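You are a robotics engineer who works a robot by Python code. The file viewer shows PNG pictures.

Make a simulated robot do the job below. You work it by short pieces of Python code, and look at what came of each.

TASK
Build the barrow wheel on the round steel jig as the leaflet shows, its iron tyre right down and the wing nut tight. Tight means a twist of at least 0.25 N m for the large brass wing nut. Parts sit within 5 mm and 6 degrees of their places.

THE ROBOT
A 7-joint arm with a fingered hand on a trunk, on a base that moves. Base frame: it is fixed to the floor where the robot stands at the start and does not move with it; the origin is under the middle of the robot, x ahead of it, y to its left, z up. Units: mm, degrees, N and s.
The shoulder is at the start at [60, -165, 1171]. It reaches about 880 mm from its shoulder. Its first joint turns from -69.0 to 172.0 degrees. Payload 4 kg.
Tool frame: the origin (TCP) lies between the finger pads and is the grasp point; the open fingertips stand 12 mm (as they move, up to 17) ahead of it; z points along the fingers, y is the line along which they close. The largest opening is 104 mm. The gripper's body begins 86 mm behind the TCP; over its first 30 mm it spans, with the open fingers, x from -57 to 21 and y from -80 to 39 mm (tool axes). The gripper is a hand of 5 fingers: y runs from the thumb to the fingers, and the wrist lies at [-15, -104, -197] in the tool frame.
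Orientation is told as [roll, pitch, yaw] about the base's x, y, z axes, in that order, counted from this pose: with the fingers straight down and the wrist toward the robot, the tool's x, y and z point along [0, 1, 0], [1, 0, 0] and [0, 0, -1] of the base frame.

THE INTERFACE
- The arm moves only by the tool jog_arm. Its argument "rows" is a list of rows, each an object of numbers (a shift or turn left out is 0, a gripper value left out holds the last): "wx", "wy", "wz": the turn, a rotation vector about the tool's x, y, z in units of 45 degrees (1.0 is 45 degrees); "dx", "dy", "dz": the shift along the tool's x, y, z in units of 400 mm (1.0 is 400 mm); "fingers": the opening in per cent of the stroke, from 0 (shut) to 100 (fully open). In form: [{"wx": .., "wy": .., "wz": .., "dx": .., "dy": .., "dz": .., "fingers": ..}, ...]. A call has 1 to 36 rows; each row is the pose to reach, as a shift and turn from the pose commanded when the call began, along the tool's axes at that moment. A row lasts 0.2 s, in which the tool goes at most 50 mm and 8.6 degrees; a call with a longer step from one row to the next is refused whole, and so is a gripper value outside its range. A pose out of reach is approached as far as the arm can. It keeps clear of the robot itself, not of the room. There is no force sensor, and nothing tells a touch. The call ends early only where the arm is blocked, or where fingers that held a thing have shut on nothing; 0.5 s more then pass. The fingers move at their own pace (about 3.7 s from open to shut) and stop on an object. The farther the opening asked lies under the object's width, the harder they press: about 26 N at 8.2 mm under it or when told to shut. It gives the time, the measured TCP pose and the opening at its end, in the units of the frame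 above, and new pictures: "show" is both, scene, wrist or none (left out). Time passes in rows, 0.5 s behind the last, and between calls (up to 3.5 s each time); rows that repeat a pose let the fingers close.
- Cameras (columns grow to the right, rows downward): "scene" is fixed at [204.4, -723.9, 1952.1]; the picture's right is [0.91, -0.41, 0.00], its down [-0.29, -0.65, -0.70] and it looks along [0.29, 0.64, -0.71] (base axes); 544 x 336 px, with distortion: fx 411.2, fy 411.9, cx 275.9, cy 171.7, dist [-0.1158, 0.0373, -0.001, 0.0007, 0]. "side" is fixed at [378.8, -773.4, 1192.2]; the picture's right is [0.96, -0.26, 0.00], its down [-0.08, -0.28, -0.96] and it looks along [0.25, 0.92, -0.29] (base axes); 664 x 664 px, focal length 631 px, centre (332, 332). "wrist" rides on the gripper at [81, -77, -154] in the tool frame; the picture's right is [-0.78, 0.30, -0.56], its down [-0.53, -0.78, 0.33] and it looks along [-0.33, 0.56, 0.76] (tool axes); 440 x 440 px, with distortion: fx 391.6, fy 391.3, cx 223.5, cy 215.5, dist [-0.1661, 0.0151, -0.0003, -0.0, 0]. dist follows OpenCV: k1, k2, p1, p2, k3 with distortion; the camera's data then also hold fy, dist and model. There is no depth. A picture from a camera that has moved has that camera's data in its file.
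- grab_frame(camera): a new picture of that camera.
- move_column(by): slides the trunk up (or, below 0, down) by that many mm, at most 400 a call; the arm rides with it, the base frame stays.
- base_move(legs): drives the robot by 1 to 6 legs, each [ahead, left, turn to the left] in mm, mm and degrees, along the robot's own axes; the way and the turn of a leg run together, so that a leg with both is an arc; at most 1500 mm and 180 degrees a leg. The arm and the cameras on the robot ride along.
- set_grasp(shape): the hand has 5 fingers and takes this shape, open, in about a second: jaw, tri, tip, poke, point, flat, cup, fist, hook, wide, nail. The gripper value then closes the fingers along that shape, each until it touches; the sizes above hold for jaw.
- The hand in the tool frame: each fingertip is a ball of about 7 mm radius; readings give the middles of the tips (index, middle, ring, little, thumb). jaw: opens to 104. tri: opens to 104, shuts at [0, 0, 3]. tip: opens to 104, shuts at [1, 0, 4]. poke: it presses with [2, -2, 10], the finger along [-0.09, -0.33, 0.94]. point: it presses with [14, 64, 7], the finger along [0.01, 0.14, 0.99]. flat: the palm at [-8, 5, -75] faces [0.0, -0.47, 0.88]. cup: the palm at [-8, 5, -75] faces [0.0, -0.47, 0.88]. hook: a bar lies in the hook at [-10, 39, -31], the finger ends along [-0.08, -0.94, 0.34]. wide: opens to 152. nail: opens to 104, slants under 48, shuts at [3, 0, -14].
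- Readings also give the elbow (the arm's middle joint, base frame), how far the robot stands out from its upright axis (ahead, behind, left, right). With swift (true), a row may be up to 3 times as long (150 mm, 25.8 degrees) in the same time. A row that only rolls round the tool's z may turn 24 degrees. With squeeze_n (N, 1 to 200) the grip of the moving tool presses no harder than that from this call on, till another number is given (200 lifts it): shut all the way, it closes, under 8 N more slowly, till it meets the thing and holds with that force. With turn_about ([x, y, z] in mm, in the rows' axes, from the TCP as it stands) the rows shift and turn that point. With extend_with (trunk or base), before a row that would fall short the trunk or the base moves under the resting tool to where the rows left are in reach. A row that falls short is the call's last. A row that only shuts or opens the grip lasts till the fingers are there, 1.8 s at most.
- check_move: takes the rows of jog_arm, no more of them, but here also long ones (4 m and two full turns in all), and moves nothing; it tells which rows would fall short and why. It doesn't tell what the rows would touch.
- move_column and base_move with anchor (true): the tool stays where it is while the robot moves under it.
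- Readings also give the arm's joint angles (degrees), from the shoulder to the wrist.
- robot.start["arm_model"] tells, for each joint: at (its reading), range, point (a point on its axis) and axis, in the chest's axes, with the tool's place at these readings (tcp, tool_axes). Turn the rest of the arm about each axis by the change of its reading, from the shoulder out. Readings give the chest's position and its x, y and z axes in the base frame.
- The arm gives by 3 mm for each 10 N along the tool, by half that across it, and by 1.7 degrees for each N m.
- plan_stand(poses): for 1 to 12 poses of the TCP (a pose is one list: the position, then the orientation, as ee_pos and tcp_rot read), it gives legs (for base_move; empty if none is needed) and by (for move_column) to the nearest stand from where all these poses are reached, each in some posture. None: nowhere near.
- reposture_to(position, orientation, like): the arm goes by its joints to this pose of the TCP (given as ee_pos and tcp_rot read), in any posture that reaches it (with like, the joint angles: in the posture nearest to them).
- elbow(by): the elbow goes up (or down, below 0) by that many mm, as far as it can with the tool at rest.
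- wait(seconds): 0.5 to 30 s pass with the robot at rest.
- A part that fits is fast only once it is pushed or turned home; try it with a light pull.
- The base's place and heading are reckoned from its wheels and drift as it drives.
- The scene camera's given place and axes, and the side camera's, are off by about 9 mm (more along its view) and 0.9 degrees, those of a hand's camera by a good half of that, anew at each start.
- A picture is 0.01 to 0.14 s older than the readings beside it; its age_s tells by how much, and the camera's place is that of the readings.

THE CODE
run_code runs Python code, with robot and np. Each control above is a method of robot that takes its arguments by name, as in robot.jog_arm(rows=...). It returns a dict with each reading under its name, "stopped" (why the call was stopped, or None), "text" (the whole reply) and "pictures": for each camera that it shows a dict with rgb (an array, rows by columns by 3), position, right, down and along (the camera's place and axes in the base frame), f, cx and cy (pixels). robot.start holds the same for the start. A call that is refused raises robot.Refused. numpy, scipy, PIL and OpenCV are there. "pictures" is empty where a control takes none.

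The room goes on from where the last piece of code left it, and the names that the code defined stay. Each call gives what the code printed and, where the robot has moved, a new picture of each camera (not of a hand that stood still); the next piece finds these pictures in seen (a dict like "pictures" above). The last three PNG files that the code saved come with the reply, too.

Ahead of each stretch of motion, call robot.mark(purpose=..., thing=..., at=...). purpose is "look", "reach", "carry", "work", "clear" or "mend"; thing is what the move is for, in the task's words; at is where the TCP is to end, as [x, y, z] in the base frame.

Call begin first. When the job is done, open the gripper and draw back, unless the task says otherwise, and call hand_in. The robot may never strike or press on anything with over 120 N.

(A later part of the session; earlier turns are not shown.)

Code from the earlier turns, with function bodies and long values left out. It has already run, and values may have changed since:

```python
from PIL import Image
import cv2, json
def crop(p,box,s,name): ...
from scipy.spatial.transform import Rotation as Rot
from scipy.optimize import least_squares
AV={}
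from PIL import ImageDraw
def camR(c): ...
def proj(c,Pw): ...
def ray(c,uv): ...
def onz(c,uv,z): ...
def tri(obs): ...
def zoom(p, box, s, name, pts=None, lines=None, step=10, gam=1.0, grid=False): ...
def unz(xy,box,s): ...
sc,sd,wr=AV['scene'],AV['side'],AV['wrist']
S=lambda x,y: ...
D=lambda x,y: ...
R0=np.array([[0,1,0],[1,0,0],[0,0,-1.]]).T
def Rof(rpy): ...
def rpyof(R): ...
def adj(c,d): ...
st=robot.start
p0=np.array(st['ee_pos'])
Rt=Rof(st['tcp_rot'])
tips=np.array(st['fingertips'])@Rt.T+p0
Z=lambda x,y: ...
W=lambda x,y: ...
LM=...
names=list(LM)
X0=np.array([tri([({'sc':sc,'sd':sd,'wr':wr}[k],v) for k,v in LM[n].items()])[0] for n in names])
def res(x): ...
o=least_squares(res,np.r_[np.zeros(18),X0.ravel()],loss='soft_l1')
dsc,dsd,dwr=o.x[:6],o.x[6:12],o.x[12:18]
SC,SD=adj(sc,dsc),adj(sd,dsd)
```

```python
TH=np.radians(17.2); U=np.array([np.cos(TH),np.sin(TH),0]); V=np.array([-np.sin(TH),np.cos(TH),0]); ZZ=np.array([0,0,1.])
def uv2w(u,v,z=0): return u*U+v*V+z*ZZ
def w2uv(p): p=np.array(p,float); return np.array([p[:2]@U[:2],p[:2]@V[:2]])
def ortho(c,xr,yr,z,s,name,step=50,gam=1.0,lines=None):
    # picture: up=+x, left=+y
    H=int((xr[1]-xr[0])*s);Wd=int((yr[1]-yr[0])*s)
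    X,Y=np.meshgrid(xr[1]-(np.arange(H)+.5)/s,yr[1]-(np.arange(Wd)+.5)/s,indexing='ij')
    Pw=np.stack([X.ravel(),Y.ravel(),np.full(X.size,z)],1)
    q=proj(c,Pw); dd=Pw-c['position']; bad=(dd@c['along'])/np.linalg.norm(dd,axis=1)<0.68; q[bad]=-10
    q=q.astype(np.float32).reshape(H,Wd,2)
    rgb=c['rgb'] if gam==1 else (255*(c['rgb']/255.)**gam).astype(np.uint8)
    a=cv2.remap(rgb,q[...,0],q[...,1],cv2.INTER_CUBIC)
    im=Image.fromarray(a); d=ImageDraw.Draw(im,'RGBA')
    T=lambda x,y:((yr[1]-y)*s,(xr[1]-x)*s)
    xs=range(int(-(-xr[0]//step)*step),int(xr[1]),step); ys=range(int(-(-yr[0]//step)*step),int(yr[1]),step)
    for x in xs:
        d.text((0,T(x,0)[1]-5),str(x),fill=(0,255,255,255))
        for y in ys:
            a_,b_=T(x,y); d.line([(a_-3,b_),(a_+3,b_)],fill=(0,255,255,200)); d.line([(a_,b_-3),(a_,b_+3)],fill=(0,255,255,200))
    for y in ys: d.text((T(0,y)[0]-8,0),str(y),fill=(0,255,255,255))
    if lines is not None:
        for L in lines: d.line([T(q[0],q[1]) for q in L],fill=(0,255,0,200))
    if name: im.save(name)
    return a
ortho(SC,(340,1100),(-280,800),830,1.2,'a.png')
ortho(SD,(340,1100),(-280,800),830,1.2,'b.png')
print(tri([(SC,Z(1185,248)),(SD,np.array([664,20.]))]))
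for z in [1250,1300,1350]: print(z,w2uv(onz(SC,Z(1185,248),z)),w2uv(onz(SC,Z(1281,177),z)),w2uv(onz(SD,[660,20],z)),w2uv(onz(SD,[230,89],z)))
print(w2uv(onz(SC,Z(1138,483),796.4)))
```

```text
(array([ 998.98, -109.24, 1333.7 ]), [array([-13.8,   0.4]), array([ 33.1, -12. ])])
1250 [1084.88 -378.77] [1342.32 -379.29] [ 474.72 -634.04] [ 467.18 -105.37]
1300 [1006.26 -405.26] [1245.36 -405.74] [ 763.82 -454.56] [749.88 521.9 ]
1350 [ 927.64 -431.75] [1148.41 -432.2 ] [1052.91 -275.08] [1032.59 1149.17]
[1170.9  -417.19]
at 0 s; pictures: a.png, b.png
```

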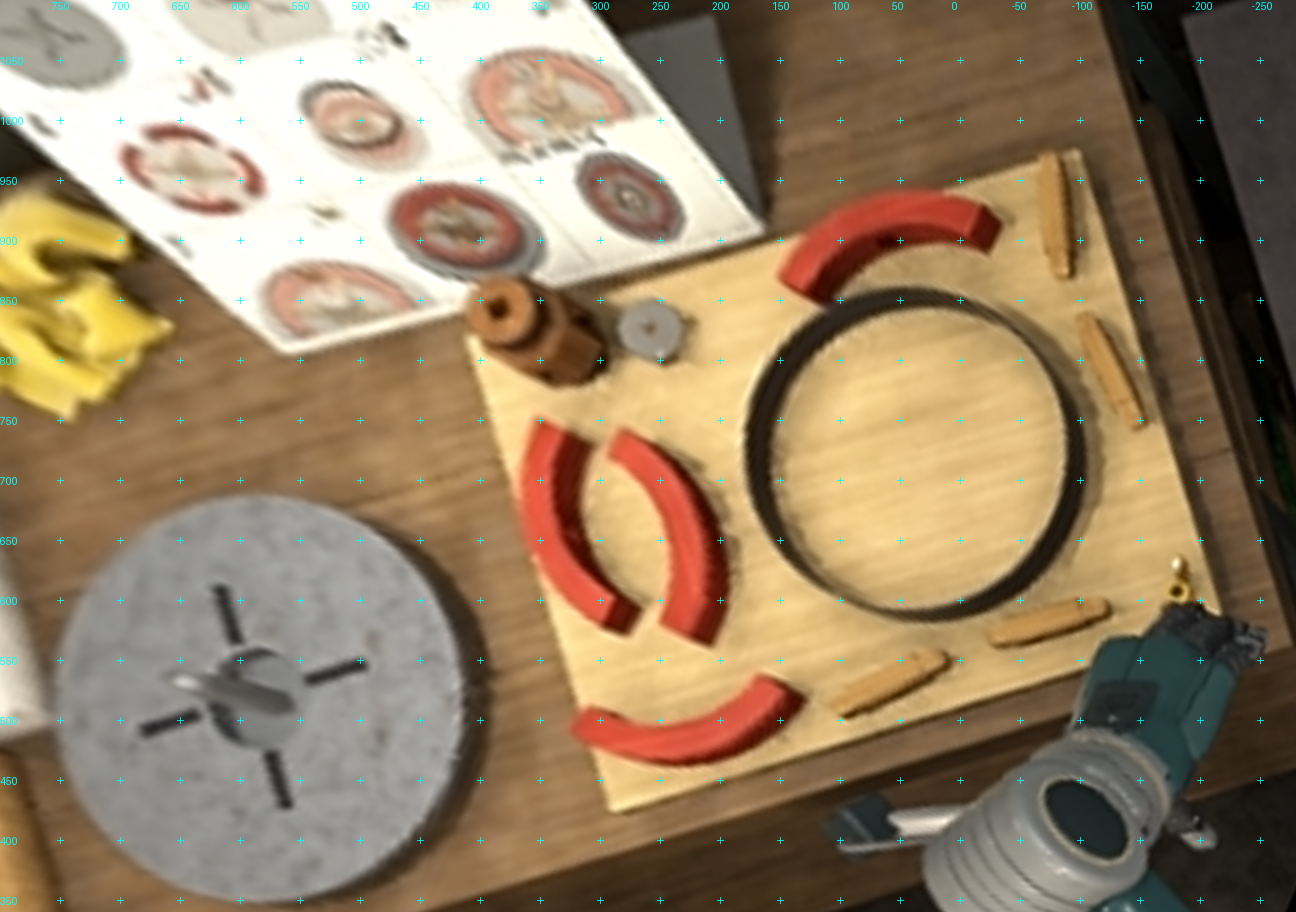

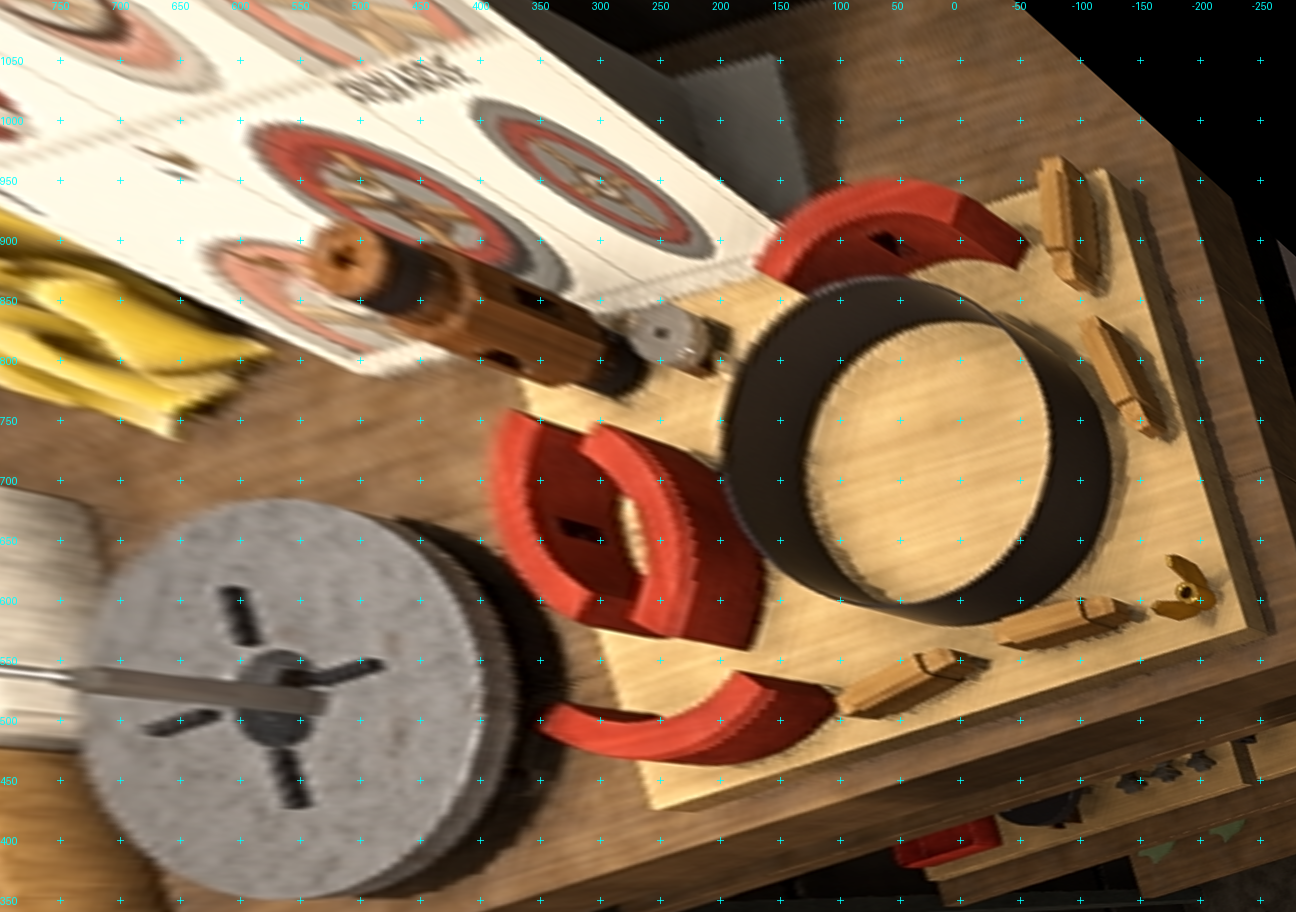

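```python
AM=robot.start['arm_model']; qa=np.array(AM['at']); QR=np.array(AM['range']); AP=np.array(AM['point']); AX=np.array(AM['axis']); AX/=np.linalg.norm(AX,axis=1,keepdims=True)
def rod(a,t):
    K=np.array([[0,-a[2],a[1]],[a[2],0,-a[0]],[-a[1],a[0],0]]); return np.eye(3)+np.sin(t)*K+(1-np.cos(t))*K@K
def fk(q,full=False):
    R=np.eye(3);t=np.zeros(3);ps=[];axs=[]
    for i in range(7):
        ps.append(R@AP[i]+t); axs.append(R@AX[i])
        Ri=rod(AX[i],np.radians(q[i]-qa[i])); t=t+R@(AP[i]-Ri@AP[i]); R=R@Ri
    p=R@np.array(AM['tcp'])+t; Rr=R@np.array(AM['tool_axes']).T
    return (p,Rr,np.array(ps),np.array(axs)) if full else (p,Rr)
def ik(p,R,q0,it=60,mid=0.0):
    q=np.array(q0,float)
    for k in range(it):
        pp,RR,ps,axs=fk(q,True); e=np.r_[(p-pp)/300,Rot.from_matrix(R@RR.T).as_rotvec()]
        if np.linalg.norm(e)<1e-3 and (mid==0 or k>it-10): break
        J=np.r_[np.cross(axs,pp-ps).T/300,axs.T]
        Ji=J.T@np.linalg.inv(J@J.T+1e-3*np.eye(6)); dq=np.degrees(Ji@e)
        if mid and k<it-10:
            s=(q-QR.mean(1))/(np.diff(QR)[:,0]/2); dq+=(np.eye(7)-np.linalg.pinv(J)@J)@(-mid*s**5)
        dq*=min(1,25/max(1e-9,abs(dq).max())); q=np.clip(q+dq,QR[:,0],QR[:,1])
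    pp,RR=fk(q); return q,np.linalg.norm(p-pp)+300*Rot.from_matrix(R@RR.T).magnitude()
def Rz(d): return Rot.from_euler('z',d,degrees=True).as_matrix()
def Ry_(yaw): return Rof([0,0,yaw])
def dirv(d): return np.array([np.cos(np.radians(d)),np.sin(np.radians(d)),0])
def ikw(stand,p,R,q0,**k):
    x,y,h,z=stand; return ik(Rz(h).T@(np.array(p)-[x,y,z]),Rz(h).T@R,q0,**k)
print([np.linalg.norm(fk([84,92,-55,j4,-93,82,-146],True)[2][5]-AP[1]) for j4 in (2,20,40,60,144)])
J0=np.array([520,593,841.])
def scan(stand,p,y0=17):
    q,e=ikw(stand,p,Ry_(y0),qa,mid=30); out=[]
    if e>2: return None
    for sg in (-1,1):
        qq=q.copy(); y=y0
        while abs(y-y0)<270:
            q2,e=ikw(stand,p,Ry_(y+sg*15),qq,mid=30,it=25)
            if e>2: break
            qq=q2;y+=sg*15
        out.append(y)
    return out,q.round()
import time; t=time.time()
for u,v,h,z in [(190,200,17,1170),(190,300,17,1250),(190,400,17,1300),(190,550,17,1300)]:
    s=(*uv2w(u,v)[:2],h,z); print(np.round(s))
    for n,p,y0 in [('J',J0,47),('hub',(814,336,870),17),('sp4',(922,-80,822),-20),('sp3',(792,-128,822),-20),('nut',(610,-180,830),-20),('f4',(930,80,830),0)]: print('  ',n,scan(s,p,y0))
print(time.time()-t)
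```

```text
[np.float64(660.6668891736986), np.float64(656.9757634274789), np.float64(633.936997702245), np.float64(591.6574459700992), np.float64(242.6389982905082)]
[ 122.  247.   17. 1170.]
   J ([-28, 92], array([  85.,    2., -108.,   94., -135.,   60., -100.]))
   hub ([-73, 47], array([  86.,   34., -102.,   79., -123.,   52., -120.]))
   sp4 ([-50, -5], array([  75.,   51.,  -95.,   39., -106.,   41., -142.]))
   sp3 ([-125, -5], array([  61.,   78.,  -82.,   79., -124.,   44., -123.]))
   nut ([-290, 100], array([  49.,  107.,  -87.,  109., -139.,   31., -102.]))
   f4 ([-60, 0], array([  79.,   44.,  -98.,   48., -105.,   40., -147.]))
[  93.  343.   17. 1250.]
   J ([-223, 77], array([  72.,   19., -106.,  101., -150.,   57., -105.]))
   hub ([-73, 32], array([  78.,   41., -103.,   71., -122.,   39., -130.]))
   sp4 None
   sp3 ([-80, -20], array([  55.,   66.,  -84.,   44.,  -95.,   27., -157.]))
   nut ([-170, 10], array([  30.,   95.,  -81.,   81., -131.,   10., -110.]))
   f4 None
[  63.  438.   17. 1300.]
   J ([-223, 92], array([  57.,   35.,  -96.,  103., -156.,   50., -119.]))
   hub ([-73, 17], array([  72.,   44., -103.,   57., -106.,   27., -152.]))
   sp4 None
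   sp3 None
   nut None
   f4 None
[  19.  582.   17. 1300.]
   J ([32, 62], array([  52.,   56.,  -90.,  105., -147.,   36., -136.]))
   hub None
   sp4 None
   sp3 None
   nut None
   f4 None
1.2098982334136963
at 0 s; pictures: none, as the robot has not moved
```

```python
zoom(sc,(100,280,240,336),8,'a.png',gam=0.6)
for z in [150,200,250,300,350]:
    print(z,[onz(SC,Z(*q),z)[:2].round() for q in [(360,820),(400,802),(445,789),(480,797),(497,825)]])
def ikb(stand,p,R,q0):
    x,y,h,z=stand; p=Rz(h).T@(np.array(p)-[x,y,z]); R=Rz(h).T@R
    lo=QR[:,0]+5;hi=QR[:,1]-5; lo[3]=15; c=QR.mean(1); hw=np.diff(QR)[:,0]/2
    def f(q):
        pp,RR=fk(q); return np.r_[(pp-p),300*Rot.from_matrix(RR@R.T).as_rotvec(),2*((q-c)/hw)**3]
    def jac(q):
        pp,RR,ps,axs=fk(q,True); return np.r_[np.radians(np.cross(axs,pp-ps).T),np.radians(300*axs.T),np.diag(6*((q-c)/hw)**2/hw)]
    o=least_squares(f,np.clip(q0,lo+.1,hi-.1),jac,bounds=(lo,hi),max_nfev=60); return o.x,np.linalg.norm(o.fun[:6])
def scan(stand,p,y0=17):
    q,e=ikb(stand,p,Ry_(y0),[80,50,-95,80,-120,50,-120]); out=[]
    if e>2: return None
    for sg in (-1,1):
        qq=q.copy(); y=y0
        while abs(y-y0)<300:
            q2,e=ikb(stand,p,Ry_(y+sg*10),qq)
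            if e>2: break
            qq=q2;y+=sg*10
        out.append(y)
    return out
T=[('J',J0,47),('Jfar',J0+100*dirv(17),47),('Jleft',J0+140*dirv(107),47),('Jnear',J0+100*dirv(197),47),('hub',(814,336,870),17),('sp4',(922,-80,822),-22),('sp3',(792,-128,822),-24),('sp1',(530,55,822),-26),('sp2',(582,-75,822),-24),('nut',(610,-180,830),-20),('f1',(478,245,830),0)]
for u,v,h,z in [(190,220,45,1170),(190,220,45,1100),(190,220,45,1250),(190,220,65,1170),(190,260,55,1170)]:
    s=(*uv2w(u,v)[:2],h,z); print(np.round(s),[(n,scan(s,p,y0)) for n,p,y0 in T])
```

```text
150 [array([-44., 237.]), array([ 33., 244.]), array([118., 237.]), array([174., 197.]), array([188., 132.])]
200 [array([-37., 211.]), array([ 38., 217.]), array([120., 211.]), array([175., 171.]), array([188., 108.])]
250 [array([-30., 184.]), array([ 43., 190.]), array([123., 184.]), array([176., 146.]), array([189.,  85.])]
300 [array([-23., 158.]), array([ 47., 164.]), array([125., 157.]), array([177., 120.]), array([189.,  61.])]
350 [array([-16., 131.]), array([ 52., 137.]), array([127., 131.]), array([178.,  95.]), array([190.,  37.])]
[ 116.  266.   45. 1170.] [('J', [-253, 97]), ('Jfar', [-113, 77]), ('Jleft', [-63, 97]), ('Jnear', [-253, 117]), ('hub', [-133, 47]), ('sp4', [-72, -12]), ('sp3', [-134, 56]), ('sp1', None), ('sp2', [-324, 106]), ('nut', [-320, 100]), ('f1', None)]
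[ 116.  266.   45. 1100.] [('J', [-253, 97]), ('Jfar', [-113, 77]), ('Jleft', [-63, 97]), ('Jnear', [-253, 107]), ('hub', [-123, 37]), ('sp4', [-62, -12]), ('sp3', [-134, -14]), ('sp1', None), ('sp2', [-324, -24]), ('nut', [-320, 100]), ('f1', None)]
[ 116.  266.   45. 1250.] [('J', [-253, 97]), ('Jfar', [-83, 77]), ('Jleft', [-43, 97]), ('Jnear', [-253, 57]), ('hub', [-123, 47]), ('sp4', [-62, -22]), ('sp3', [-124, 46]), ('sp1', None), ('sp2', None), ('nut', [-320, 110]), ('f1', None)]
[ 116.  266.   65. 1170.] [('J', [-253, 97]), ('Jfar', [-253, 87]), ('Jleft', [-253, 97]), ('Jnear', [-253, 117]), ('hub', [-113, 127]), ('sp4', [-72, -22]), ('sp3', [-74, 46]), ('sp1', None), ('sp2', None), ('nut', None), ('f1', None)]
[ 105.  305.   55. 1170.] [('J', [-253, 97]), ('Jfar', [-253, 77]), ('Jleft', [-253, 97]), ('Jnear', [-253, 117]), ('hub', [-83, 37]), ('sp4', None), ('sp3', [-64, 36]), ('sp1', None), ('sp2', None), ('nut', [-200, 80]), ('f1', None)]
at 0 s; pictures: a.png
```

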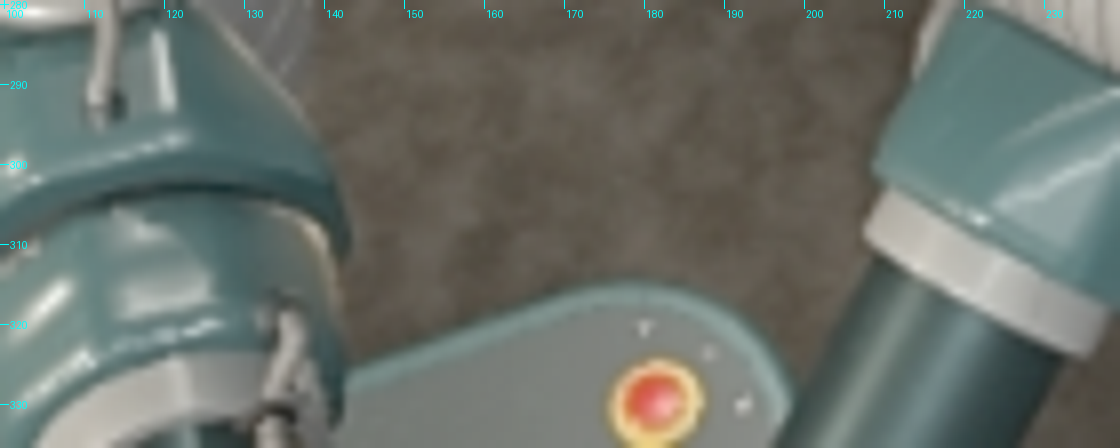

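```python
print('leg foot',w2uv(onz(SC,[174,197],0)), [ (z,w2uv(onz(SC,[173,186],z)).round(),w2uv(onz(SC,[308,335],z)).round()) for z in (100,150,200,250)])
REQ={'hub':[((814,336,870),y) for y in (17,-20,-60)],
'sp1':[((530,55,822),y) for y in (24,-156)],'sp2':[((582,-75,822),y) for y in (16,-164)],'sp3':[((792,-128,822),-64)],'sp4':[((915,-80,822),-82)],
'f1':[((478,245,830),-10)],'f2':[((672,355,830),-72)],'f3':[((665,235,830),-65)],'f4':[((930,80,830),y) for y in (8,)],
'Jfar':[(J0+100*dirv(17),-73)],'Jnear':[(J0+100*dirv(197),-73)],'Jl':[(J0+100*dirv(107),17)],'Jr':[(J0+100*dirv(-73),17)],
'Ffar':[(J0+150*dirv(17),17)],'Fl':[(J0+150*dirv(107),-65)],'Fr':[(J0+150*dirv(-73),-73)],'Fn':[(J0+150*dirv(197),17)],'nut':[((610,-180,830),0)]}
def score(s):
    out={}
    for n,L in REQ.items():
        ok=''
        for z in (1100,1170,1240,1310):
            e=min(ikb((*s,z),p,Ry_(y),[70,50,-95,80,-120,50,-120-y*.7])[1] for p,y in L[:1])
            ok+='#' if e<2 else ('+' if e<15 else '.')
        out[n]=ok
    return out
t=time.time()
for u,v,h in [(190,200,30),(190,170,35),(180,200,40),(180,160,45),(170,200,50),(170,140,55),(170,100,65)]:
    s=(*uv2w(u,v)[:2],h); print((u,v,h),' '.join(f'{k}:{v}' for k,v in score(s).items()))
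print(time.time()-t)
```

```text
leg foot [603.15 968.18] [(100, array([613., 963.]), array([ 596., -258.])), (150, array([596., 916.]), array([ 579., -271.])), (200, array([579., 870.]), array([ 563., -285.])), (250, array([562., 824.]), array([ 546., -298.]))]
(190, 200, 30) hub:#### sp1:.#+. sp2:###. sp3:#### sp4:##.. f1:..#+ f2:#### f3:#### f4:###+ Jfar:+... Jnear:#### Jl:#### Jr:#### Ffar:#### Fl:.... Fr:#### Fn:#### nut:+###
(190, 170, 35) hub:#### sp1:.+.. sp2:###. sp3:#### sp4:###. f1:..## f2:#### f3:#### f4:#### Jfar:+... Jnear:#### Jl:#### Jr:#### Ffar:#### Fl:.... Fr:#### Fn:#### nut:###.
(180, 200, 40) hub:#### sp1:+##. sp2:###. sp3:#### sp4:##+. f1:..+. f2:#### f3:#### f4:###+ Jfar:##+. Jnear:#### Jl:#### Jr:#### Ffar:#### Fl:.... Fr:#### Fn:#### nut:####
(180, 160, 45) hub:#### sp1:.++. sp2:+##. sp3:#### sp4:###. f1:..+# f2:#### f3:#### f4:#### Jfar:#+.. Jnear:#### Jl:#### Jr:#### Ffar:#### Fl:.... Fr:#### Fn:#### nut:####
(170, 200, 50) hub:#### sp1:.++. sp2:###+ sp3:#### sp4:##.. f1:.... f2:#### f3:#### f4:##++ Jfar:###+ Jnear:#### Jl:#### Jr:#### Ffar:#### Fl:++.. Fr:#### Fn:#### nut:###+
(170, 140, 55) hub:#### sp1:.... sp2:#.+. sp3:#### sp4:###+ f1:..+# f2:#### f3:#### f4:#### Jfar:##+. Jnear:#### Jl:#### Jr:#### Ffar:#### Fl:.... Fr:#### Fn:#### nut:##+.
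(170, 100, 65) hub:#### sp1:.... sp2:.... sp3:#### sp4:#### f1:...# f2:#### f3:#### f4:#### Jfar:##+. Jnear:#### Jl:#### Jr:#### Ffar:#### Fl:.... Fr:#### Fn:#### nut:##..
7.212357044219971
at 0 s; pictures: none, as the robot has not moved
```

```python
zoom(sd,(100,340,664,664),2.3,'a.png',gam=0.55,step=20)
print(w2uv(onz(SD,[153,527],0)))
X,e=tri([(SC,np.array([173,186.])),(SD,np.array([151,497.]))]); print(w2uv(X),X[2],e)
X,e=tri([(SC,np.array([166,159.])),(SD,np.array([146,434.]))]); print(w2uv(X),X[2],e)
for u,v,h in [(190,190,33),(190,300,35),(190,320,35),(180,300,42),(200,320,30),(200,300,30)]:
    s=(*uv2w(u,v)[:2],h); print((u,v,h),' '.join(f'{k}:{v}' for k,v in score(s).items()))
```

```text
[598.95 954.58]
[605.68 952.35] 110.73972237436384 [array([-0.6,  0.3]), array([ 1.2, -0.5])]
[614.32 972.05] 319.97629382243906 [array([-0.5,  0.3]), array([ 1. , -0.4])]
(190, 190, 33) hub:#### sp1:.#+. sp2:###. sp3:#### sp4:##+. f1:..++ f2:#### f3:#### f4:###+ Jfar:++.. Jnear:#### Jl:#### Jr:#### Ffar:#### Fl:.... Fr:#### Fn:#### nut:+###
(190, 300, 35) hub:#### sp1:###. sp2:#### sp3:#### sp4:.... f1:.... f2:#### f3:#### f4:.... Jfar:#### Jnear:#### Jl:#### Jr:#### Ffar:#### Fl:###. Fr:#### Fn:#### nut:.###
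(190, 320, 35) hub:#### sp1:###. sp2:#### sp3:#### sp4:.... f1:.... f2:#### f3:#### f4:.... Jfar:#### Jnear:#### Jl:#### Jr:###+ Ffar:#### Fl:###+ Fr:#### Fn:+### nut:..##
(180, 300, 42) hub:#### sp1:###. sp2:#### sp3:#### sp4:.... f1:.... f2:#### f3:#### f4:.... Jfar:#### Jnear:#### Jl:#### Jr:#### Ffar:#### Fl:#### Fr:#### Fn:+### nut:.###
(200, 320, 30) hub:#### sp1:###. sp2:#### sp3:#### sp4:.... f1:.... f2:#### f3:#### f4:.... Jfar:#### Jnear:#### Jl:#### Jr:#### Ffar:#### Fl:##+. Fr:#### Fn:+### nut:..##
(200, 300, 30) hub:#### sp1:###. sp2:#### sp3:#### sp4:.... f1:.... f2:#### f3:#### f4:.... Jfar:#### Jnear:#### Jl:#### Jr:#### Ffar:#### Fl:++.. Fr:#### Fn:#### nut:..##
at 0 s; pictures: a.png
```

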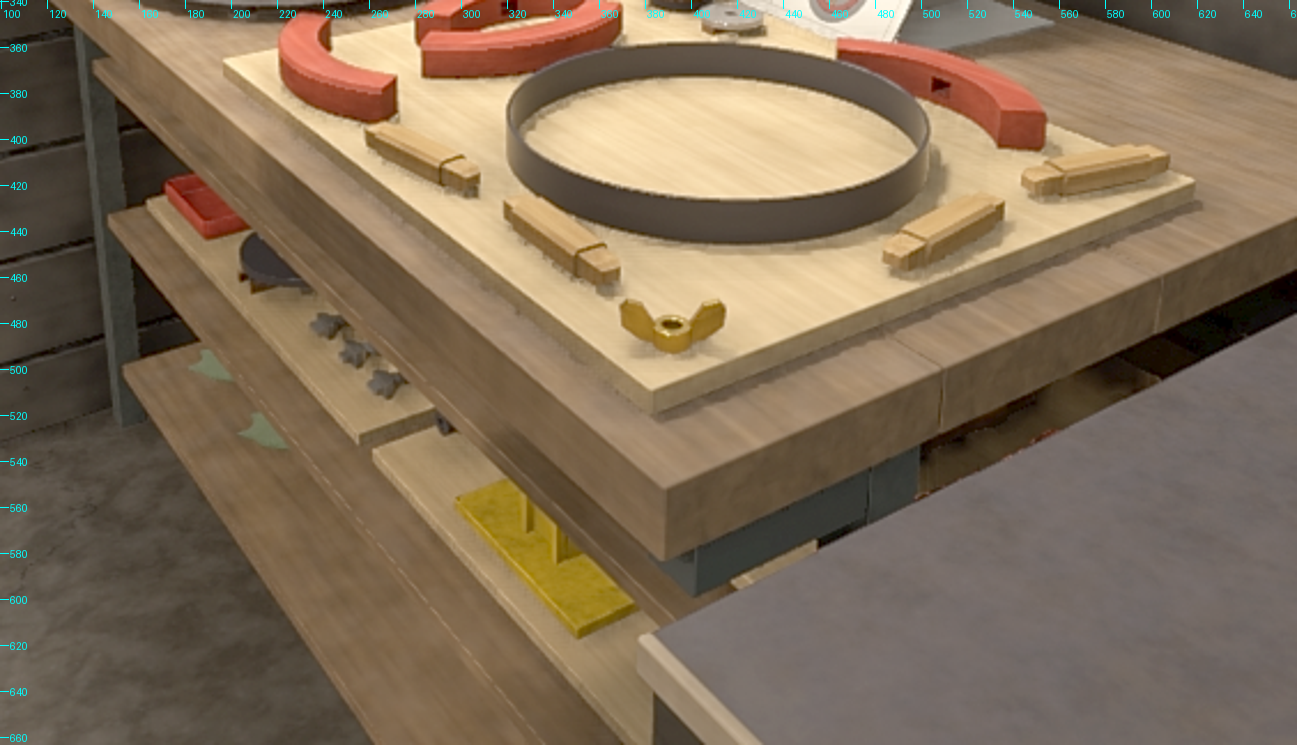

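```python
REQ={'sp1':[((530,55,822),y) for y in (24,-156)],'sp2':[((582,-75,822),y) for y in (16,-164)],'sp3':[((792,-128,822),-64)],'sp4':[((915,-80,822),-82)],
'f1':[((478,245,830),y) for y in (-10,-190)],'f2':[((672,355,830),y) for y in (-72,96)],'f3':[((665,235,830),-65)],'f4':[((920,105,830),y) for y in (30,)]+[((935,55,830),8)],
'Jfar':[(J0+100*dirv(17),-73)],'Jnear':[(J0+100*dirv(197),-73)],'Jl':[(J0+100*dirv(107),17)],'Jr':[(J0+100*dirv(-73),y) for y in (17,-163)],
'Fl':[(J0+150*dirv(107),y) for y in (-65,95)],'Fr':[(J0+150*dirv(-73),-73)],'Fn':[(J0+150*dirv(197),y) for y in (17,-163)]}
def score(s):
    out={}
    for n,L in REQ.items():
        ok=''
        for p,y in L:
            for z in (1100,1190,1280):
                e=ikb((*s,z),p,Ry_(y),[70,50,-95,80,-120,50,-120-y*.7])[1]
                if e>2: e=min(e,ikb((*s,z),p,Ry_(y),[80,70,-60,110,-90,70,-140-y*.7])[1])
                ok+='#' if e<2 else ('+' if e<15 else '.')
            ok+='/'
        out[n]=ok
    return out
for u,v,h in [(200,240,35),(220,250,35),(240,260,35),(240,260,25),(200,230,45),(170,200,38)]:
    s=(*uv2w(u,v)[:2],h); print((u,v,h),' '.join(f'{k}:{v}' for k,v in score(s).items()))
print(robot.plan_stand(poses=[[915,-80,822,0,0,-82],[*(J0+100*dirv(17)),0,0,-73],[*(J0+150*dirv(107)),0,0,-65],[530,55,822,0,0,24],[478,245,830,0,0,-10],[935,55,830,0,0,8]])['text'])
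```

```text
(200, 240, 35) sp1:##./###/ sp2:###/###/ sp3:###/ sp4:#+./ f1:.../###/ f2:###/.../ f3:###/ f4:.../++./ Jfar:###/ Jnear:###/ Jl:###/ Jr:###/###/ Fl:.../###/ Fr:###/ Fn:###/###/
(220, 250, 35) sp1:##./###/ sp2:###/###/ sp3:###/ sp4:##./ f1:.../###/ f2:###/.../ f3:###/ f4:.../++./ Jfar:###/ Jnear:###/ Jl:###/ Jr:###/###/ Fl:.../###/ Fr:###/ Fn:###/###/
(240, 260, 35) sp1:+#./###/ sp2:###/###/ sp3:###/ sp4:##./ f1:.../###/ f2:###/.../ f3:###/ f4:.../++./ Jfar:###/ Jnear:###/ Jl:###/ Jr:###/###/ Fl:+../###/ Fr:###/ Fn:###/###/
(240, 260, 25) sp1:##./###/ sp2:###/###/ sp3:###/ sp4:##./ f1:.../###/ f2:###/.../ f3:###/ f4:.../++./ Jfar:###/ Jnear:###/ Jl:###/ Jr:###/###/ Fl:.../###/ Fr:###/ Fn:###/###/
(200, 230, 45) sp1:.#./###/ sp2:###/###/ sp3:###/ sp4:##./ f1:.../###/ f2:###/.../ f3:###/ f4:.../++./ Jfar:###/ Jnear:###/ Jl:###/ Jr:###/###/ Fl:##./###/ Fr:###/ Fn:###/###/
(170, 200, 38) sp1:+#./###/ sp2:###/###/ sp3:###/ sp4:#+./ f1:..+/###/ f2:###/.../ f3:###/ f4:.../#+./ Jfar:#+./ Jnear:###/ Jl:###/ Jr:###/###/ Fl:.../+++/ Fr:###/ Fn:###/###/
legs: [[225.0, 300.0, 0.0], [0.0, 0.0, 60.0]]
by: 100.0
at 0 s; pictures: scene, wrist, side
```

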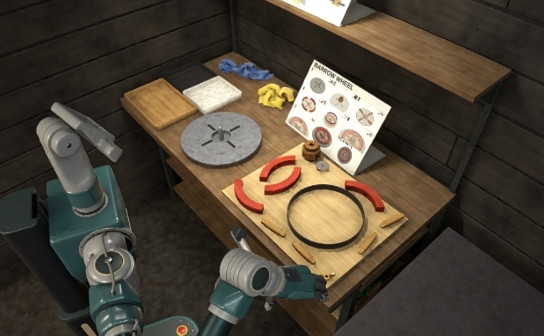

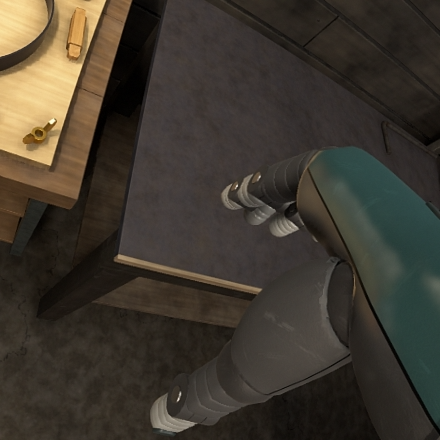

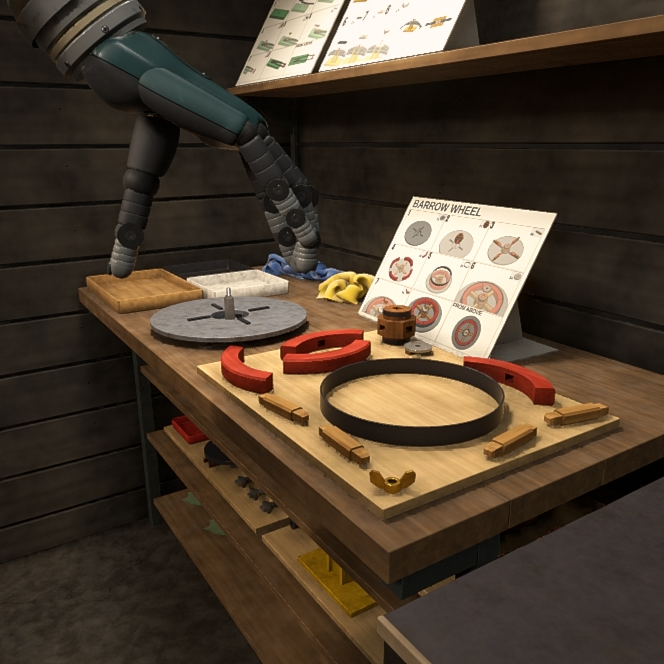

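```python
REQ['Jfar']=[(J0+100*dirv(17),y) for y in (-73,107)]
REQ['Jnear']=[(J0+100*dirv(197),y) for y in (-73,107)]
REQ['f1']=[((478,245,830),y) for y in (-10,158)]
REQ['Fn']=[(J0+150*dirv(197),y) for y in (17,185)]
REQ['nut']=[((610,-180,830),y) for y in (0,-90)]
def score2(s,verbose=False):
    out={}
    for n,L in REQ.items():
        ok=''
        for p,y in L:
            for z in (1100,1190,1280):
                q,e=ikb((*s,z),p,Ry_(y),[70,50,-95,80,60,-50,60-y*.7])
                if e>2: q,e=min((q,e),ikb((*s,z),p,Ry_(y),[60,70,-40,110,30,-70,40-y*.7]),key=lambda a:a[1])
                ok+='#' if e<2 else ('+' if e<15 else '.')
                if verbose and z==1190: print(n,y,q.round(),round(e))
            ok+='/'
        out[n]=ok
    return out
for u,v,h in [(200,240,35),(220,250,35),(170,200,38),(200,230,45)]:
    s=(*uv2w(u,v)[:2],h); print((u,v,h),' '.join(f'{k}:{v}' for k,v in score2(s,h==45).items()))
```

```text
(200, 240, 35) sp1:###/.+./ sp2:###/##./ sp3:###/ sp4:#+./ f1:..#/###/ f2:###/###/ f3:###/ f4:###/###/ Jfar:###/###/ Jnear:.../###/ Jl:###/ Jr:###/.../ Fl:.../###/ Fr:.../ Fn:###/###/ nut:###/###/
(220, 250, 35) sp1:###/.#./ sp2:###/##./ sp3:###/ sp4:##./ f1:..#/###/ f2:###/###/ f3:###/ f4:###/###/ Jfar:###/###/ Jnear:.../###/ Jl:###/ Jr:###/.../ Fl:.../###/ Fr:.../ Fn:###/###/ nut:###/###/
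(170, 200, 38) sp1:+##/.+./ sp2:###/##./ sp3:###/ sp4:#+./ f1:..#/###/ f2:###/###/ f3:###/ f4:###/###/ Jfar:#+./###/ Jnear:.../###/ Jl:###/ Jr:###/.../ Fl:.../###/ Fr:+.+/ Fn:###/###/ nut:###/###/
sp1 24 [  53.  130. -125.  130.  -46.  -19.  132.] 0
sp1 -156 [-48. 134. -40. 114. 154. -38. 167.] 0
sp2 16 [   5.  117. -107.  108.   98.   44.   18.] 0
sp2 -164 [-14. 113. -63.  90. 136. -60. 167.] 0
sp3 -64 [ 15. 103. -73.  76.  71. -41. 111.] 0
sp4 -82 [ 49.  66. -52.  19.  47. -69.  87.] 0
f1 -10 [  53.   73. -111.  139.   14.  -96.  140.] 74
f1 158 [  28.   96.  -66.  124.  116.  -56. -104.] 0
f2 -72 [  81.   56. -106.  100.   70. -103.  164.] 0
f2 96 [  9.  79. -28. 101. 104. -46. -50.] 0
f3 -65 [  57.   78.  -83.  116.   54. -102.  152.] 0
f4 30 [ 13.  80. -30.  54. 110. -37. -28.] 0
f4 8 [ 11.  82. -32.  54.  93. -32.   5.] 0
Jfar -73 [  85.    9. -114.   53.   90. -103.  162.] 0
Jfar 107 [ 53.  41. -59.  83.  82. -59. -33.] 0
Jnear -73 [ 105.   -5. -142.   78.  131.  -83.  167.] 78
Jnear 107 [ 45.  47. -68. 121.  56. -57.   6.] 0
Jl 17 [  77.   17. -100.   95.   41.  -91.  112.] 0
Jr 17 [ 62.  51. -89. 125.  28. -93. 105.] 0
Jr -163 [  74.   17. -142.   15.  159. -110.  167.] 219
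Fl -65 [  77.  -18. -101.   28.   76. -110.  156.] 1
Fl 95 [ 59.  23. -71.  87.  55. -57.  10.] 0
Fr -73 [  75.   42.  -96.   96.   76. -110.  167.] 57
Fn 17 [  83.   15. -116.  126.   46. -103.  145.] 0
Fn 185 [ 64.  34. -84. 102. 104. -76. -77.] 0
nut 0 [ -10.  110. -106.   91.  102.   51.   43.] 0
nut -90 [  31.  118. -101.  100.   66.  -45.  142.] 0
(200, 230, 45) sp1:###/##./ sp2:###/###/ sp3:###/ sp4:##./ f1:..#/###/ f2:###/###/ f3:###/ f4:###/###/ Jfar:###/###/ Jnear:.../###/ Jl:###/ Jr:###/.../ Fl:##./###/ Fr:.../ Fn:###/###/ nut:###/###/
at 0 s; pictures: none, as the robot has not moved
```

```python
LOG=[]; PIC={}
def show(r,keys=('ee_pos','tcp_rot','gripper_width','joint angles','stopped')):
    print({k:r.get(k) for k in keys})
def snap(name,n=4,cams=('wrist',)):
    for c in cams:
        fs=[robot.grab_frame(camera=c)['pictures'][c] for i in range(n)]
        p=dict(fs[-1]); p['rgb']=np.mean([f['rgb'] for f in fs],0).round().astype(np.uint8); p['state']={k:v for k,v in LOG[-1].items() if k!='pictures'}
        PIC[name if c=='wrist' else name+'_'+c]=p
    return PIC.get(name)
wr['state']={k:v for k,v in robot.start.items() if k!='pictures'}; PIC['w0']=wr
th=np.radians(45); Vm=np.array([[np.sin(th),-(1-np.cos(th))],[1-np.cos(th),np.sin(th)]])/th
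leg=np.linalg.solve(Vm,uv2w(210,230)[:2]); print(leg)
robot.mark(purpose='reach',thing='hub',at=[814,336,868])
r=robot.base_move(legs=[[float(leg[0]),float(leg[1]),45]]); LOG.append(r); print(r['text'])
r=robot.set_grasp(shape='tri'); LOG.append(r); print(r['text'])
p=snap('w1',cams=('wrist','side','scene'))
Rt=Rof(r['tcp_rot']); print('cam in tool',Rt.T@(p['position']-r['ee_pos']))
zoom(p,(0,0,440,440),3,'a.png',step=20)
```

```text
[236.38 215.11]
time: 2.9
ee_pos: [669.6, 323.7, 1113.8]
tcp_rot: [0.1, 0.1, 43.7]
gripper_width: 103.9
shape: jaw
fingertips: [[5.7, 58.6, 3.1], [-10.1, 59.5, 4.2], [-28.4, 58.7, 0.1], [-43.6, 57.4, -19.2], [0.3, -58.4, 2.2]]
joint angles: [84.0, 92.7, -55.0, 125.5, -93.2, 82.5, -146.5]
elbow: [531.2, -41.8, 1185.2]
trunk travel left (down, up): [-666.0, 244.0]
robot x, y, heading: [135.9, 281.8, 43.5]
stands out: [489.0, 240.0, 240.0, 577.0]
chest position: [142.9, 280.6, 1171.2]
chest axes: [[0.7249, 0.6888, -0.0013], [-0.6888, 0.7249, 0.0036], [0.0034, -0.0017, 1.0]]
time: 3.8
ee_pos: [669.5, 323.3, 1113.9]
tcp_rot: [0.0, 0.1, 43.5]
gripper_width: 102.3
shape: tri
fingertips: [[8.9, 58.1, 2.6], [-8.7, 59.1, 4.2], [-24.5, -6.0, -51.5], [-37.0, -7.2, -55.9], [0.3, -58.4, 2.2]]
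joint angles: [84.0, 92.8, -55.0, 125.5, -93.2, 82.5, -146.5]
elbow: [531.2, -41.8, 1185.2]
trunk travel left (down, up): [-666.0, 244.0]
robot x, y, heading: [135.9, 282.1, 43.5]
stands out: [489.0, 240.0, 240.0, 577.0]
chest position: [142.8, 280.5, 1171.2]
chest axes: [[0.725, 0.6888, -0.001], [-0.6888, 0.725, 0.0038], [0.0033, -0.002, 1.0]]
cam in tool [  81.14  -75.75 -155.17]
at 4 s; pictures: scene, wrist, side, a.png
```

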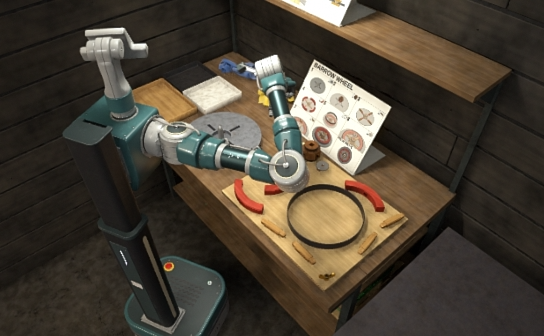

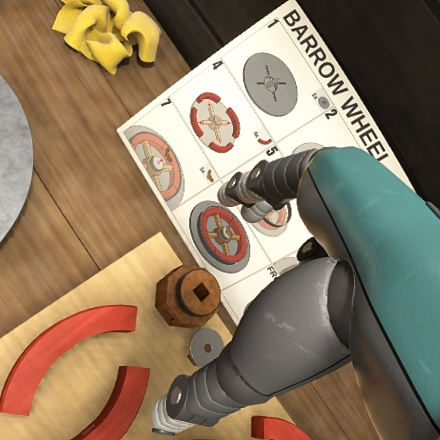

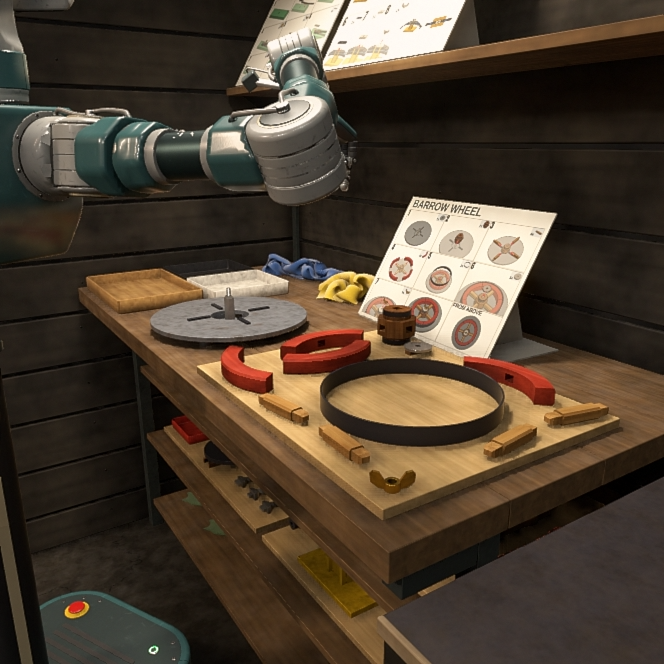

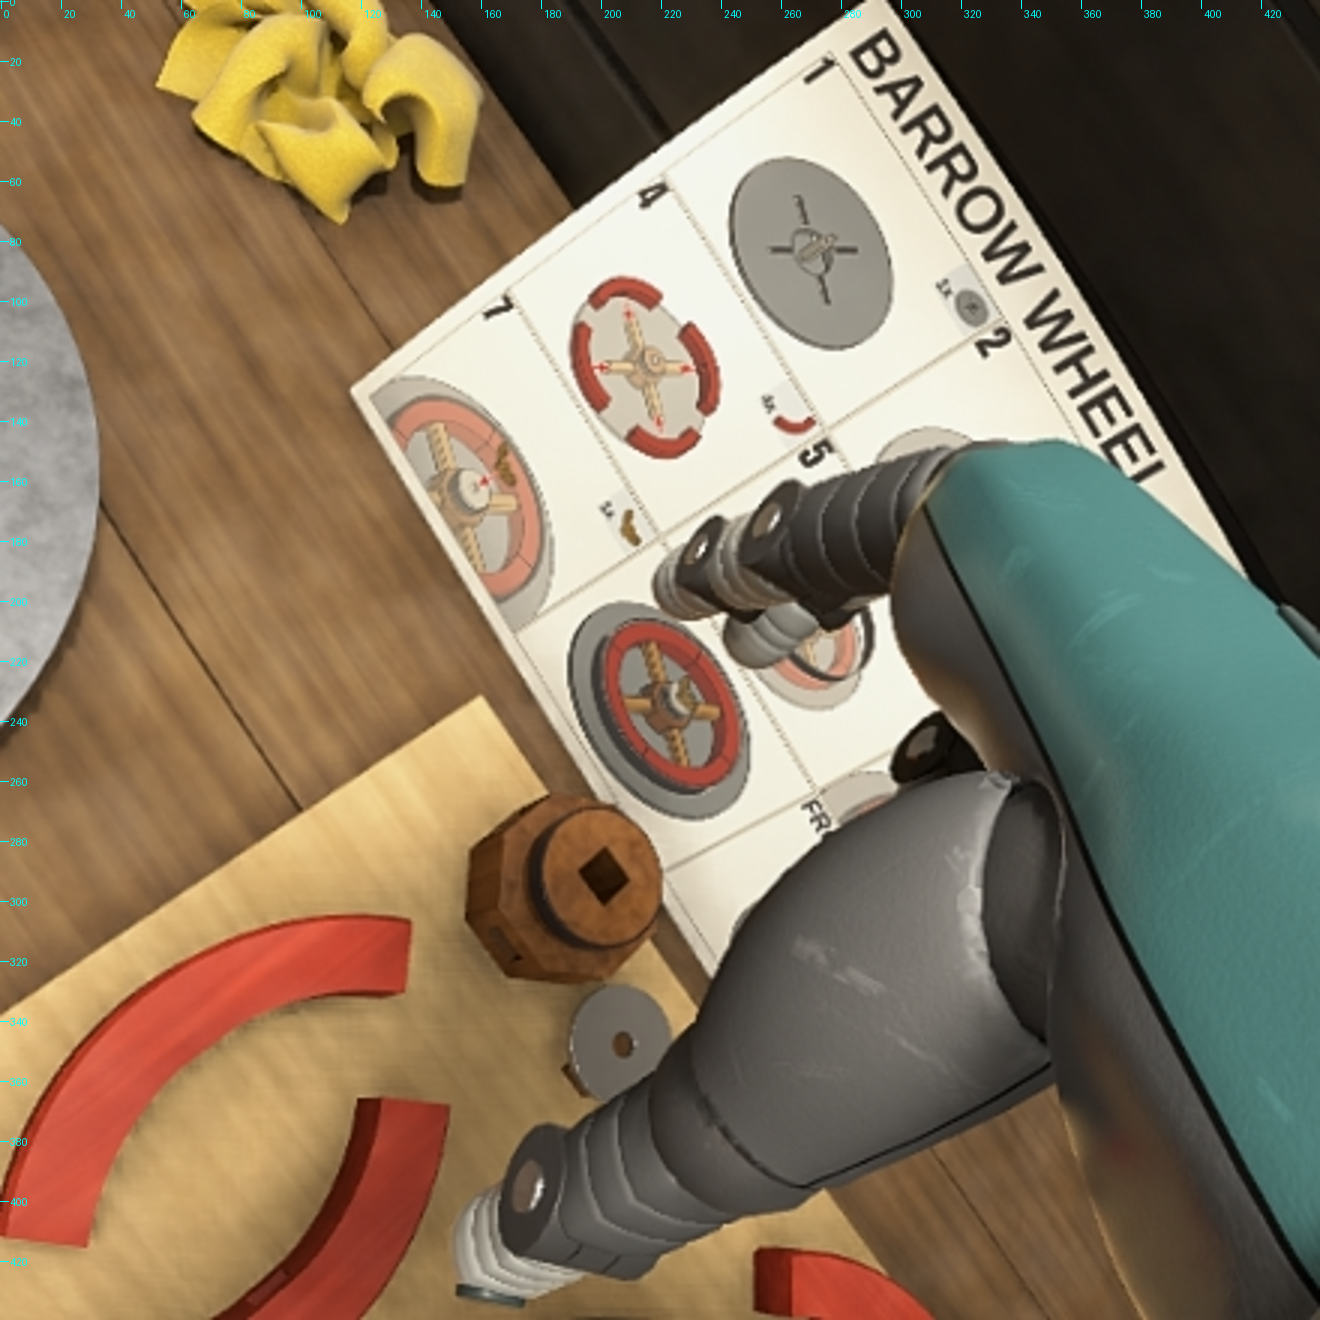

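```python
from scipy.ndimage import map_coordinates, gaussian_filter
PAR={}; PRI={}; BL={}
def par(n,v,s): PAR[n]=float(v); PRI[n]=(float(v),float(s))
class Rec(dict):
    def __init__(s,d): s.d=d; s.k=[]
    def __getitem__(s,k):
        if k not in s.k: s.k.append(k)
        return s.d[k]
for i,s_ in enumerate([3,3,4,.35,.35,.35]): par(f'wm{i}',0,s_); PAR[f'wm{i}']=dwr[i]
for i,s_ in enumerate([8,8,10,.7,.7,.7]): par(f'side{i}',dsd[i],s_); par(f'scene{i}',dsc[i],s_)
PSIG=[.3,.3,.3,.04,.04,.04]
def cam(name,P=None):
    P=PAR if P is None else P; c=PIC[name]
    for k in ('side','scene'):
        if name.endswith(k): return adj(c,np.array([P[f'{k}{i}'] for i in range(6)]))
    if name+':0' not in PAR:
        for i in range(6): par(f'{name}:{i}',0,PSIG[i])
    return adj(c,np.array([P[f'wm{i}']+P[f'{name}:{i}'] for i in range(6)]))
def tool_of(name):
    s=PIC[name]['state']; return np.array(s['ee_pos']),Rof(s['tcp_rot'])
def handmask(name):
    c=PIC[name]; m=np.zeros(c['rgb'].shape[:2],np.uint8)
    if name.endswith('side') or name.endswith('scene'): return m
    p,R=tool_of(name); tp=proj(cam(name),np.array(c['state']['fingertips'])@R.T+p).round().astype(int)
    cv2.fillPoly(m,[np.array([[310,142],[360,140],[445,215],[445,445],[375,445],[345,360],[290,260],[290,190]])],1)
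    def hull(cs):
        q=np.concatenate([np.array(a)+r_*np.c_[np.cos(np.arange(16)*np.pi/8),np.sin(np.arange(16)*np.pi/8)] for a,r_ in cs]).astype(np.int32); cv2.fillConvexPoly(m,cv2.convexHull(q),1)
    mid=np.array([325,310])*.7+tp[4]*.3
    hull([((325,310),55),(mid,66)]); hull([(mid,50),(tp[4],24)])
    hull([((300,178),34),(tp[0],19)]); hull([((300,195),30),(tp[1],17)])
    return m
def seg(a,b,n=None,trim=.1):
    a=np.array(a,float);b=np.array(b,float); t=np.linspace(trim,1-trim,n or 8)[:,None]; return a+(b-a)*t
def arc(r,z,a0=0,a1=360,n=36,c=(0,0)):
    t=np.radians(np.linspace(a0,a1,n)); return np.c_[c[0]+r*np.cos(t),c[1]+r*np.sin(t),np.full(n,z)]
def poly(vs,n=6,trim=.15): return [seg(vs[i],vs[(i+1)%len(vs)],n,trim) for i in range(len(vs))]
def place(cs,x,y,z,yaw): R=Rz(yaw); return [c@R.T+[x,y,z] for c in cs]
def measure(name,key,fn,k=3,thr=5,sig=.5,excl=None,keep=None):
    c=cam(name); cs=fn(PAR,c); uv=[proj(c,q) for q in cs]; tg=np.concatenate([np.gradient(u,axis=0) for u in uv]); uv=np.concatenate(uv)
    P3=np.concatenate(cs)-c['position']; front=(P3@c['along'])/np.linalg.norm(P3,axis=1)>.7
    n=np.c_[-tg[:,1],tg[:,0]]; n/=np.linalg.norm(n,axis=1,keepdims=True)+1e-9; tt=np.c_[n[:,1],-n[:,0]]
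    img=gaussian_filter(c['rgb'].astype(float),(.5,.5,0)); H,Wd=img.shape[:2]; m=handmask(name)
    for e in (excl or []): cv2.fillPoly(m,[np.array(e).round().astype(np.int32)],1)
    s=np.arange(-k-.5,k+.51,.25); pr=0
    for o in (-1,0,1):
        q=uv[:,None]+n[:,None]*s[None,:,None]+o*tt[:,None]
        pr=pr+np.stack([map_coordinates(img[...,ch],[q[...,1],q[...,0]],order=3,mode='nearest') for ch in range(3)],-1)/3
    g=np.linalg.norm(pr[:,4:]-pr[:,:-4],axis=-1); s=s[2:-2]
    pk=np.zeros_like(g,bool); pk[:,1:-1]=(g[:,1:-1]>=g[:,:-2])&(g[:,1:-1]>=g[:,2:])
    sco=g*pk*np.exp(-.5*(s/k)**2); j=sco.argmax(1).clip(1,len(s)-2); I=np.arange(len(j))
    a,b,d=g[I,j-1],g[I,j],g[I,j+1]; off=s[j]+.25*np.clip(.5*(a-d)/(a-2*b+d-1e-9),-1,1)
    ok=front&pk[I,j]&(b>thr)&(uv[:,0]>2)&(uv[:,0]<Wd-3)&(uv[:,1]>2)&(uv[:,1]<H-3)
    ui=uv.round().astype(int).clip(0,[Wd-1,H-1]); ok&=m[ui[:,1],ui[:,0]]==0
    if keep is not None: ok&=keep(uv)
    BL[(name,key)]=dict(fn=fn,ok=ok,uv=(uv+n*off[:,None])[ok],n=n[ok],sig=sig); return ok.sum()
def point(name,key,fn,uv,sig=.5):
    BL[(name,key)]=dict(fn=lambda P,c:[np.array([fn(P)]*2,float)],ok=np.ones(2,bool),uv=np.array([uv,uv],float),n=np.eye(2),sig=sig,pt=True)
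def bres(k,P):
    b=BL[k]; c=cam(k[0],P); return ((proj(c,np.concatenate(b['fn'](P,c))[b['ok']])-b['uv'])*b['n']).sum(1)/b['sig']
SIG={}
def solve(free=None,it=4,keys=None):
    keys=[k for k in (keys or BL) if BL[k]['ok'].sum()>0]; deps={}
    for k in keys: R_=Rec(PAR); bres(k,R_); deps[k]=[d for d in R_.k if free is None or any(d.startswith(f) for f in free)]
    keys=[k for k in keys if deps[k]]
    ns=sorted({d for k in keys for d in deps[k]}); ix={n:i for i,n in enumerate(ns)}
    for _ in range(it):
        Hs=np.diag([1/PRI[n][1]**2 for n in ns]); g=np.array([(PAR[n]-PRI[n][0])/PRI[n][1]**2 for n in ns])
        for k in keys:
            r0=bres(k,PAR); J=np.zeros((len(r0),len(deps[k])))
            for j,d in enumerate(deps[k]): v=PAR[d]; PAR[d]=v+1e-3; J[:,j]=(bres(k,PAR)-r0)/1e-3; PAR[d]=v
            w=1/np.sqrt(1+(r0/2)**2) if BL[k].get('pt') else 1/(1+(r0/1.5)**2); ii=[ix[d] for d in deps[k]]
            Hs[np.ix_(ii,ii)]+=J.T@(J*w[:,None]); g[ii]+=J.T@(w*r0)
        dx=-np.linalg.solve(Hs,g)
        for n,d in zip(ns,dx): PAR[n]+=d
    SIG.update(zip(ns,np.sqrt(np.diag(np.linalg.inv(Hs)))))
def pp(*pre): print('  '.join(f'{n}={PAR[n]:.2f}({SIG.get(n,0):.2f})' for n in PAR if any(n.startswith(p) for p in pre)))
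def rms(name=None): print({k:(int(BL[k]['ok'].sum()),round(float(np.median(abs(bres(k,PAR)))*BL[k]['sig']),2)) for k in BL if (name is None or k[0]==name) and BL[k]['ok'].sum()})
def over(name,file,box=None,s=3,fns=None,gam=1.0,pts=True):
    c=cam(name); H,Wd=c['rgb'].shape[:2]; box=box or (0,0,Wd,H); L=[];Q=[]
    fl=list(fns or [])
    for k,b in BL.items():
        if k[0]==name and fns is None: fl.append(b['fn']); Q+=list(b['uv'])
    for f in fl:
        for q in f(PAR,c):
            d=q-c['position']; q=q[(d@c['along'])/np.linalg.norm(d,axis=1)>.7]
            if len(q)>1: L.append(proj(c,q))
    im=zoom(c,box,s,file,lines=L,step=20 if s<5 else 10,gam=gam)
    if pts:
        d=ImageDraw.Draw(im)
        for u,v in Q: x,y=(u-box[0]+.5)*s,(v-box[1]+.5)*s; d.rectangle([x-1,y-1,x+1,y+1],fill=(0,80,255))
        im.save(file)
# models
par('zb',811.8,6)
par('hub.h',68,3); par('hub.r',25.5,2); par('hub.a',7.5,1.5)
par('H0.x',814.4,20);par('H0.y',336.5,20);par('H0.t',20,30)
def hubtop(P):
    a=P['hub.a'];h=P['hub.h']; return [arc(P['hub.r'],h)]+poly([(a,a,h),(-a,a,h),(-a,-a,h),(a,-a,h)],5,.2)
def mHub0(P,c): return place(hubtop(P),P['H0.x'],P['H0.y'],P['zb'],P['H0.t'])
PIC['s0_side']=sd; PIC['s0_scene']=sc
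c=cam('w1'); A=lambda x,y:unz((x,y),(0,0),3)
q=onz(c,[A(602,845),A(630,876),A(606,908),A(577,876)],880); print(q,q.mean(0),np.degrees(np.arctan2(*(q[1]-q[0])[1::-1])))
print('washer',onz(c,A(624,1044),825),'board',onz(c,A(481,694),811.8))
print('f2',onz(c,[A(412,922),A(405,991),A(86,1247),A(7,1237)],842)); print('f3',onz(c,[A(381,1099),A(450,1106)],842))
zoom(sd,(210,320,385,400),7.5,'a.png'); zoom(c,(140,250,240,375),9,'b.png',gam=.7)
```

```text
[[819.92 332.28 880.  ]
 [827.16 316.82 880.  ]
 [811.31 308.78 880.  ]
 [804.06 324.45 880.  ]] [815.61 320.58 880.  ] -64.8903990635757
washer [830.   248.64 825.  ] board [831.63 416.34 811.8 ]
f2 [[749.9  330.27 842.  ]
 [737.58 306.64 842.  ]
 [600.48 266.37 842.  ]
 [578.11 278.74 842.  ]]
f3 [[714.07 273.08 842.  ]
 [738.5  259.95 842.  ]]
at 4 s; pictures: a.png, b.png
```

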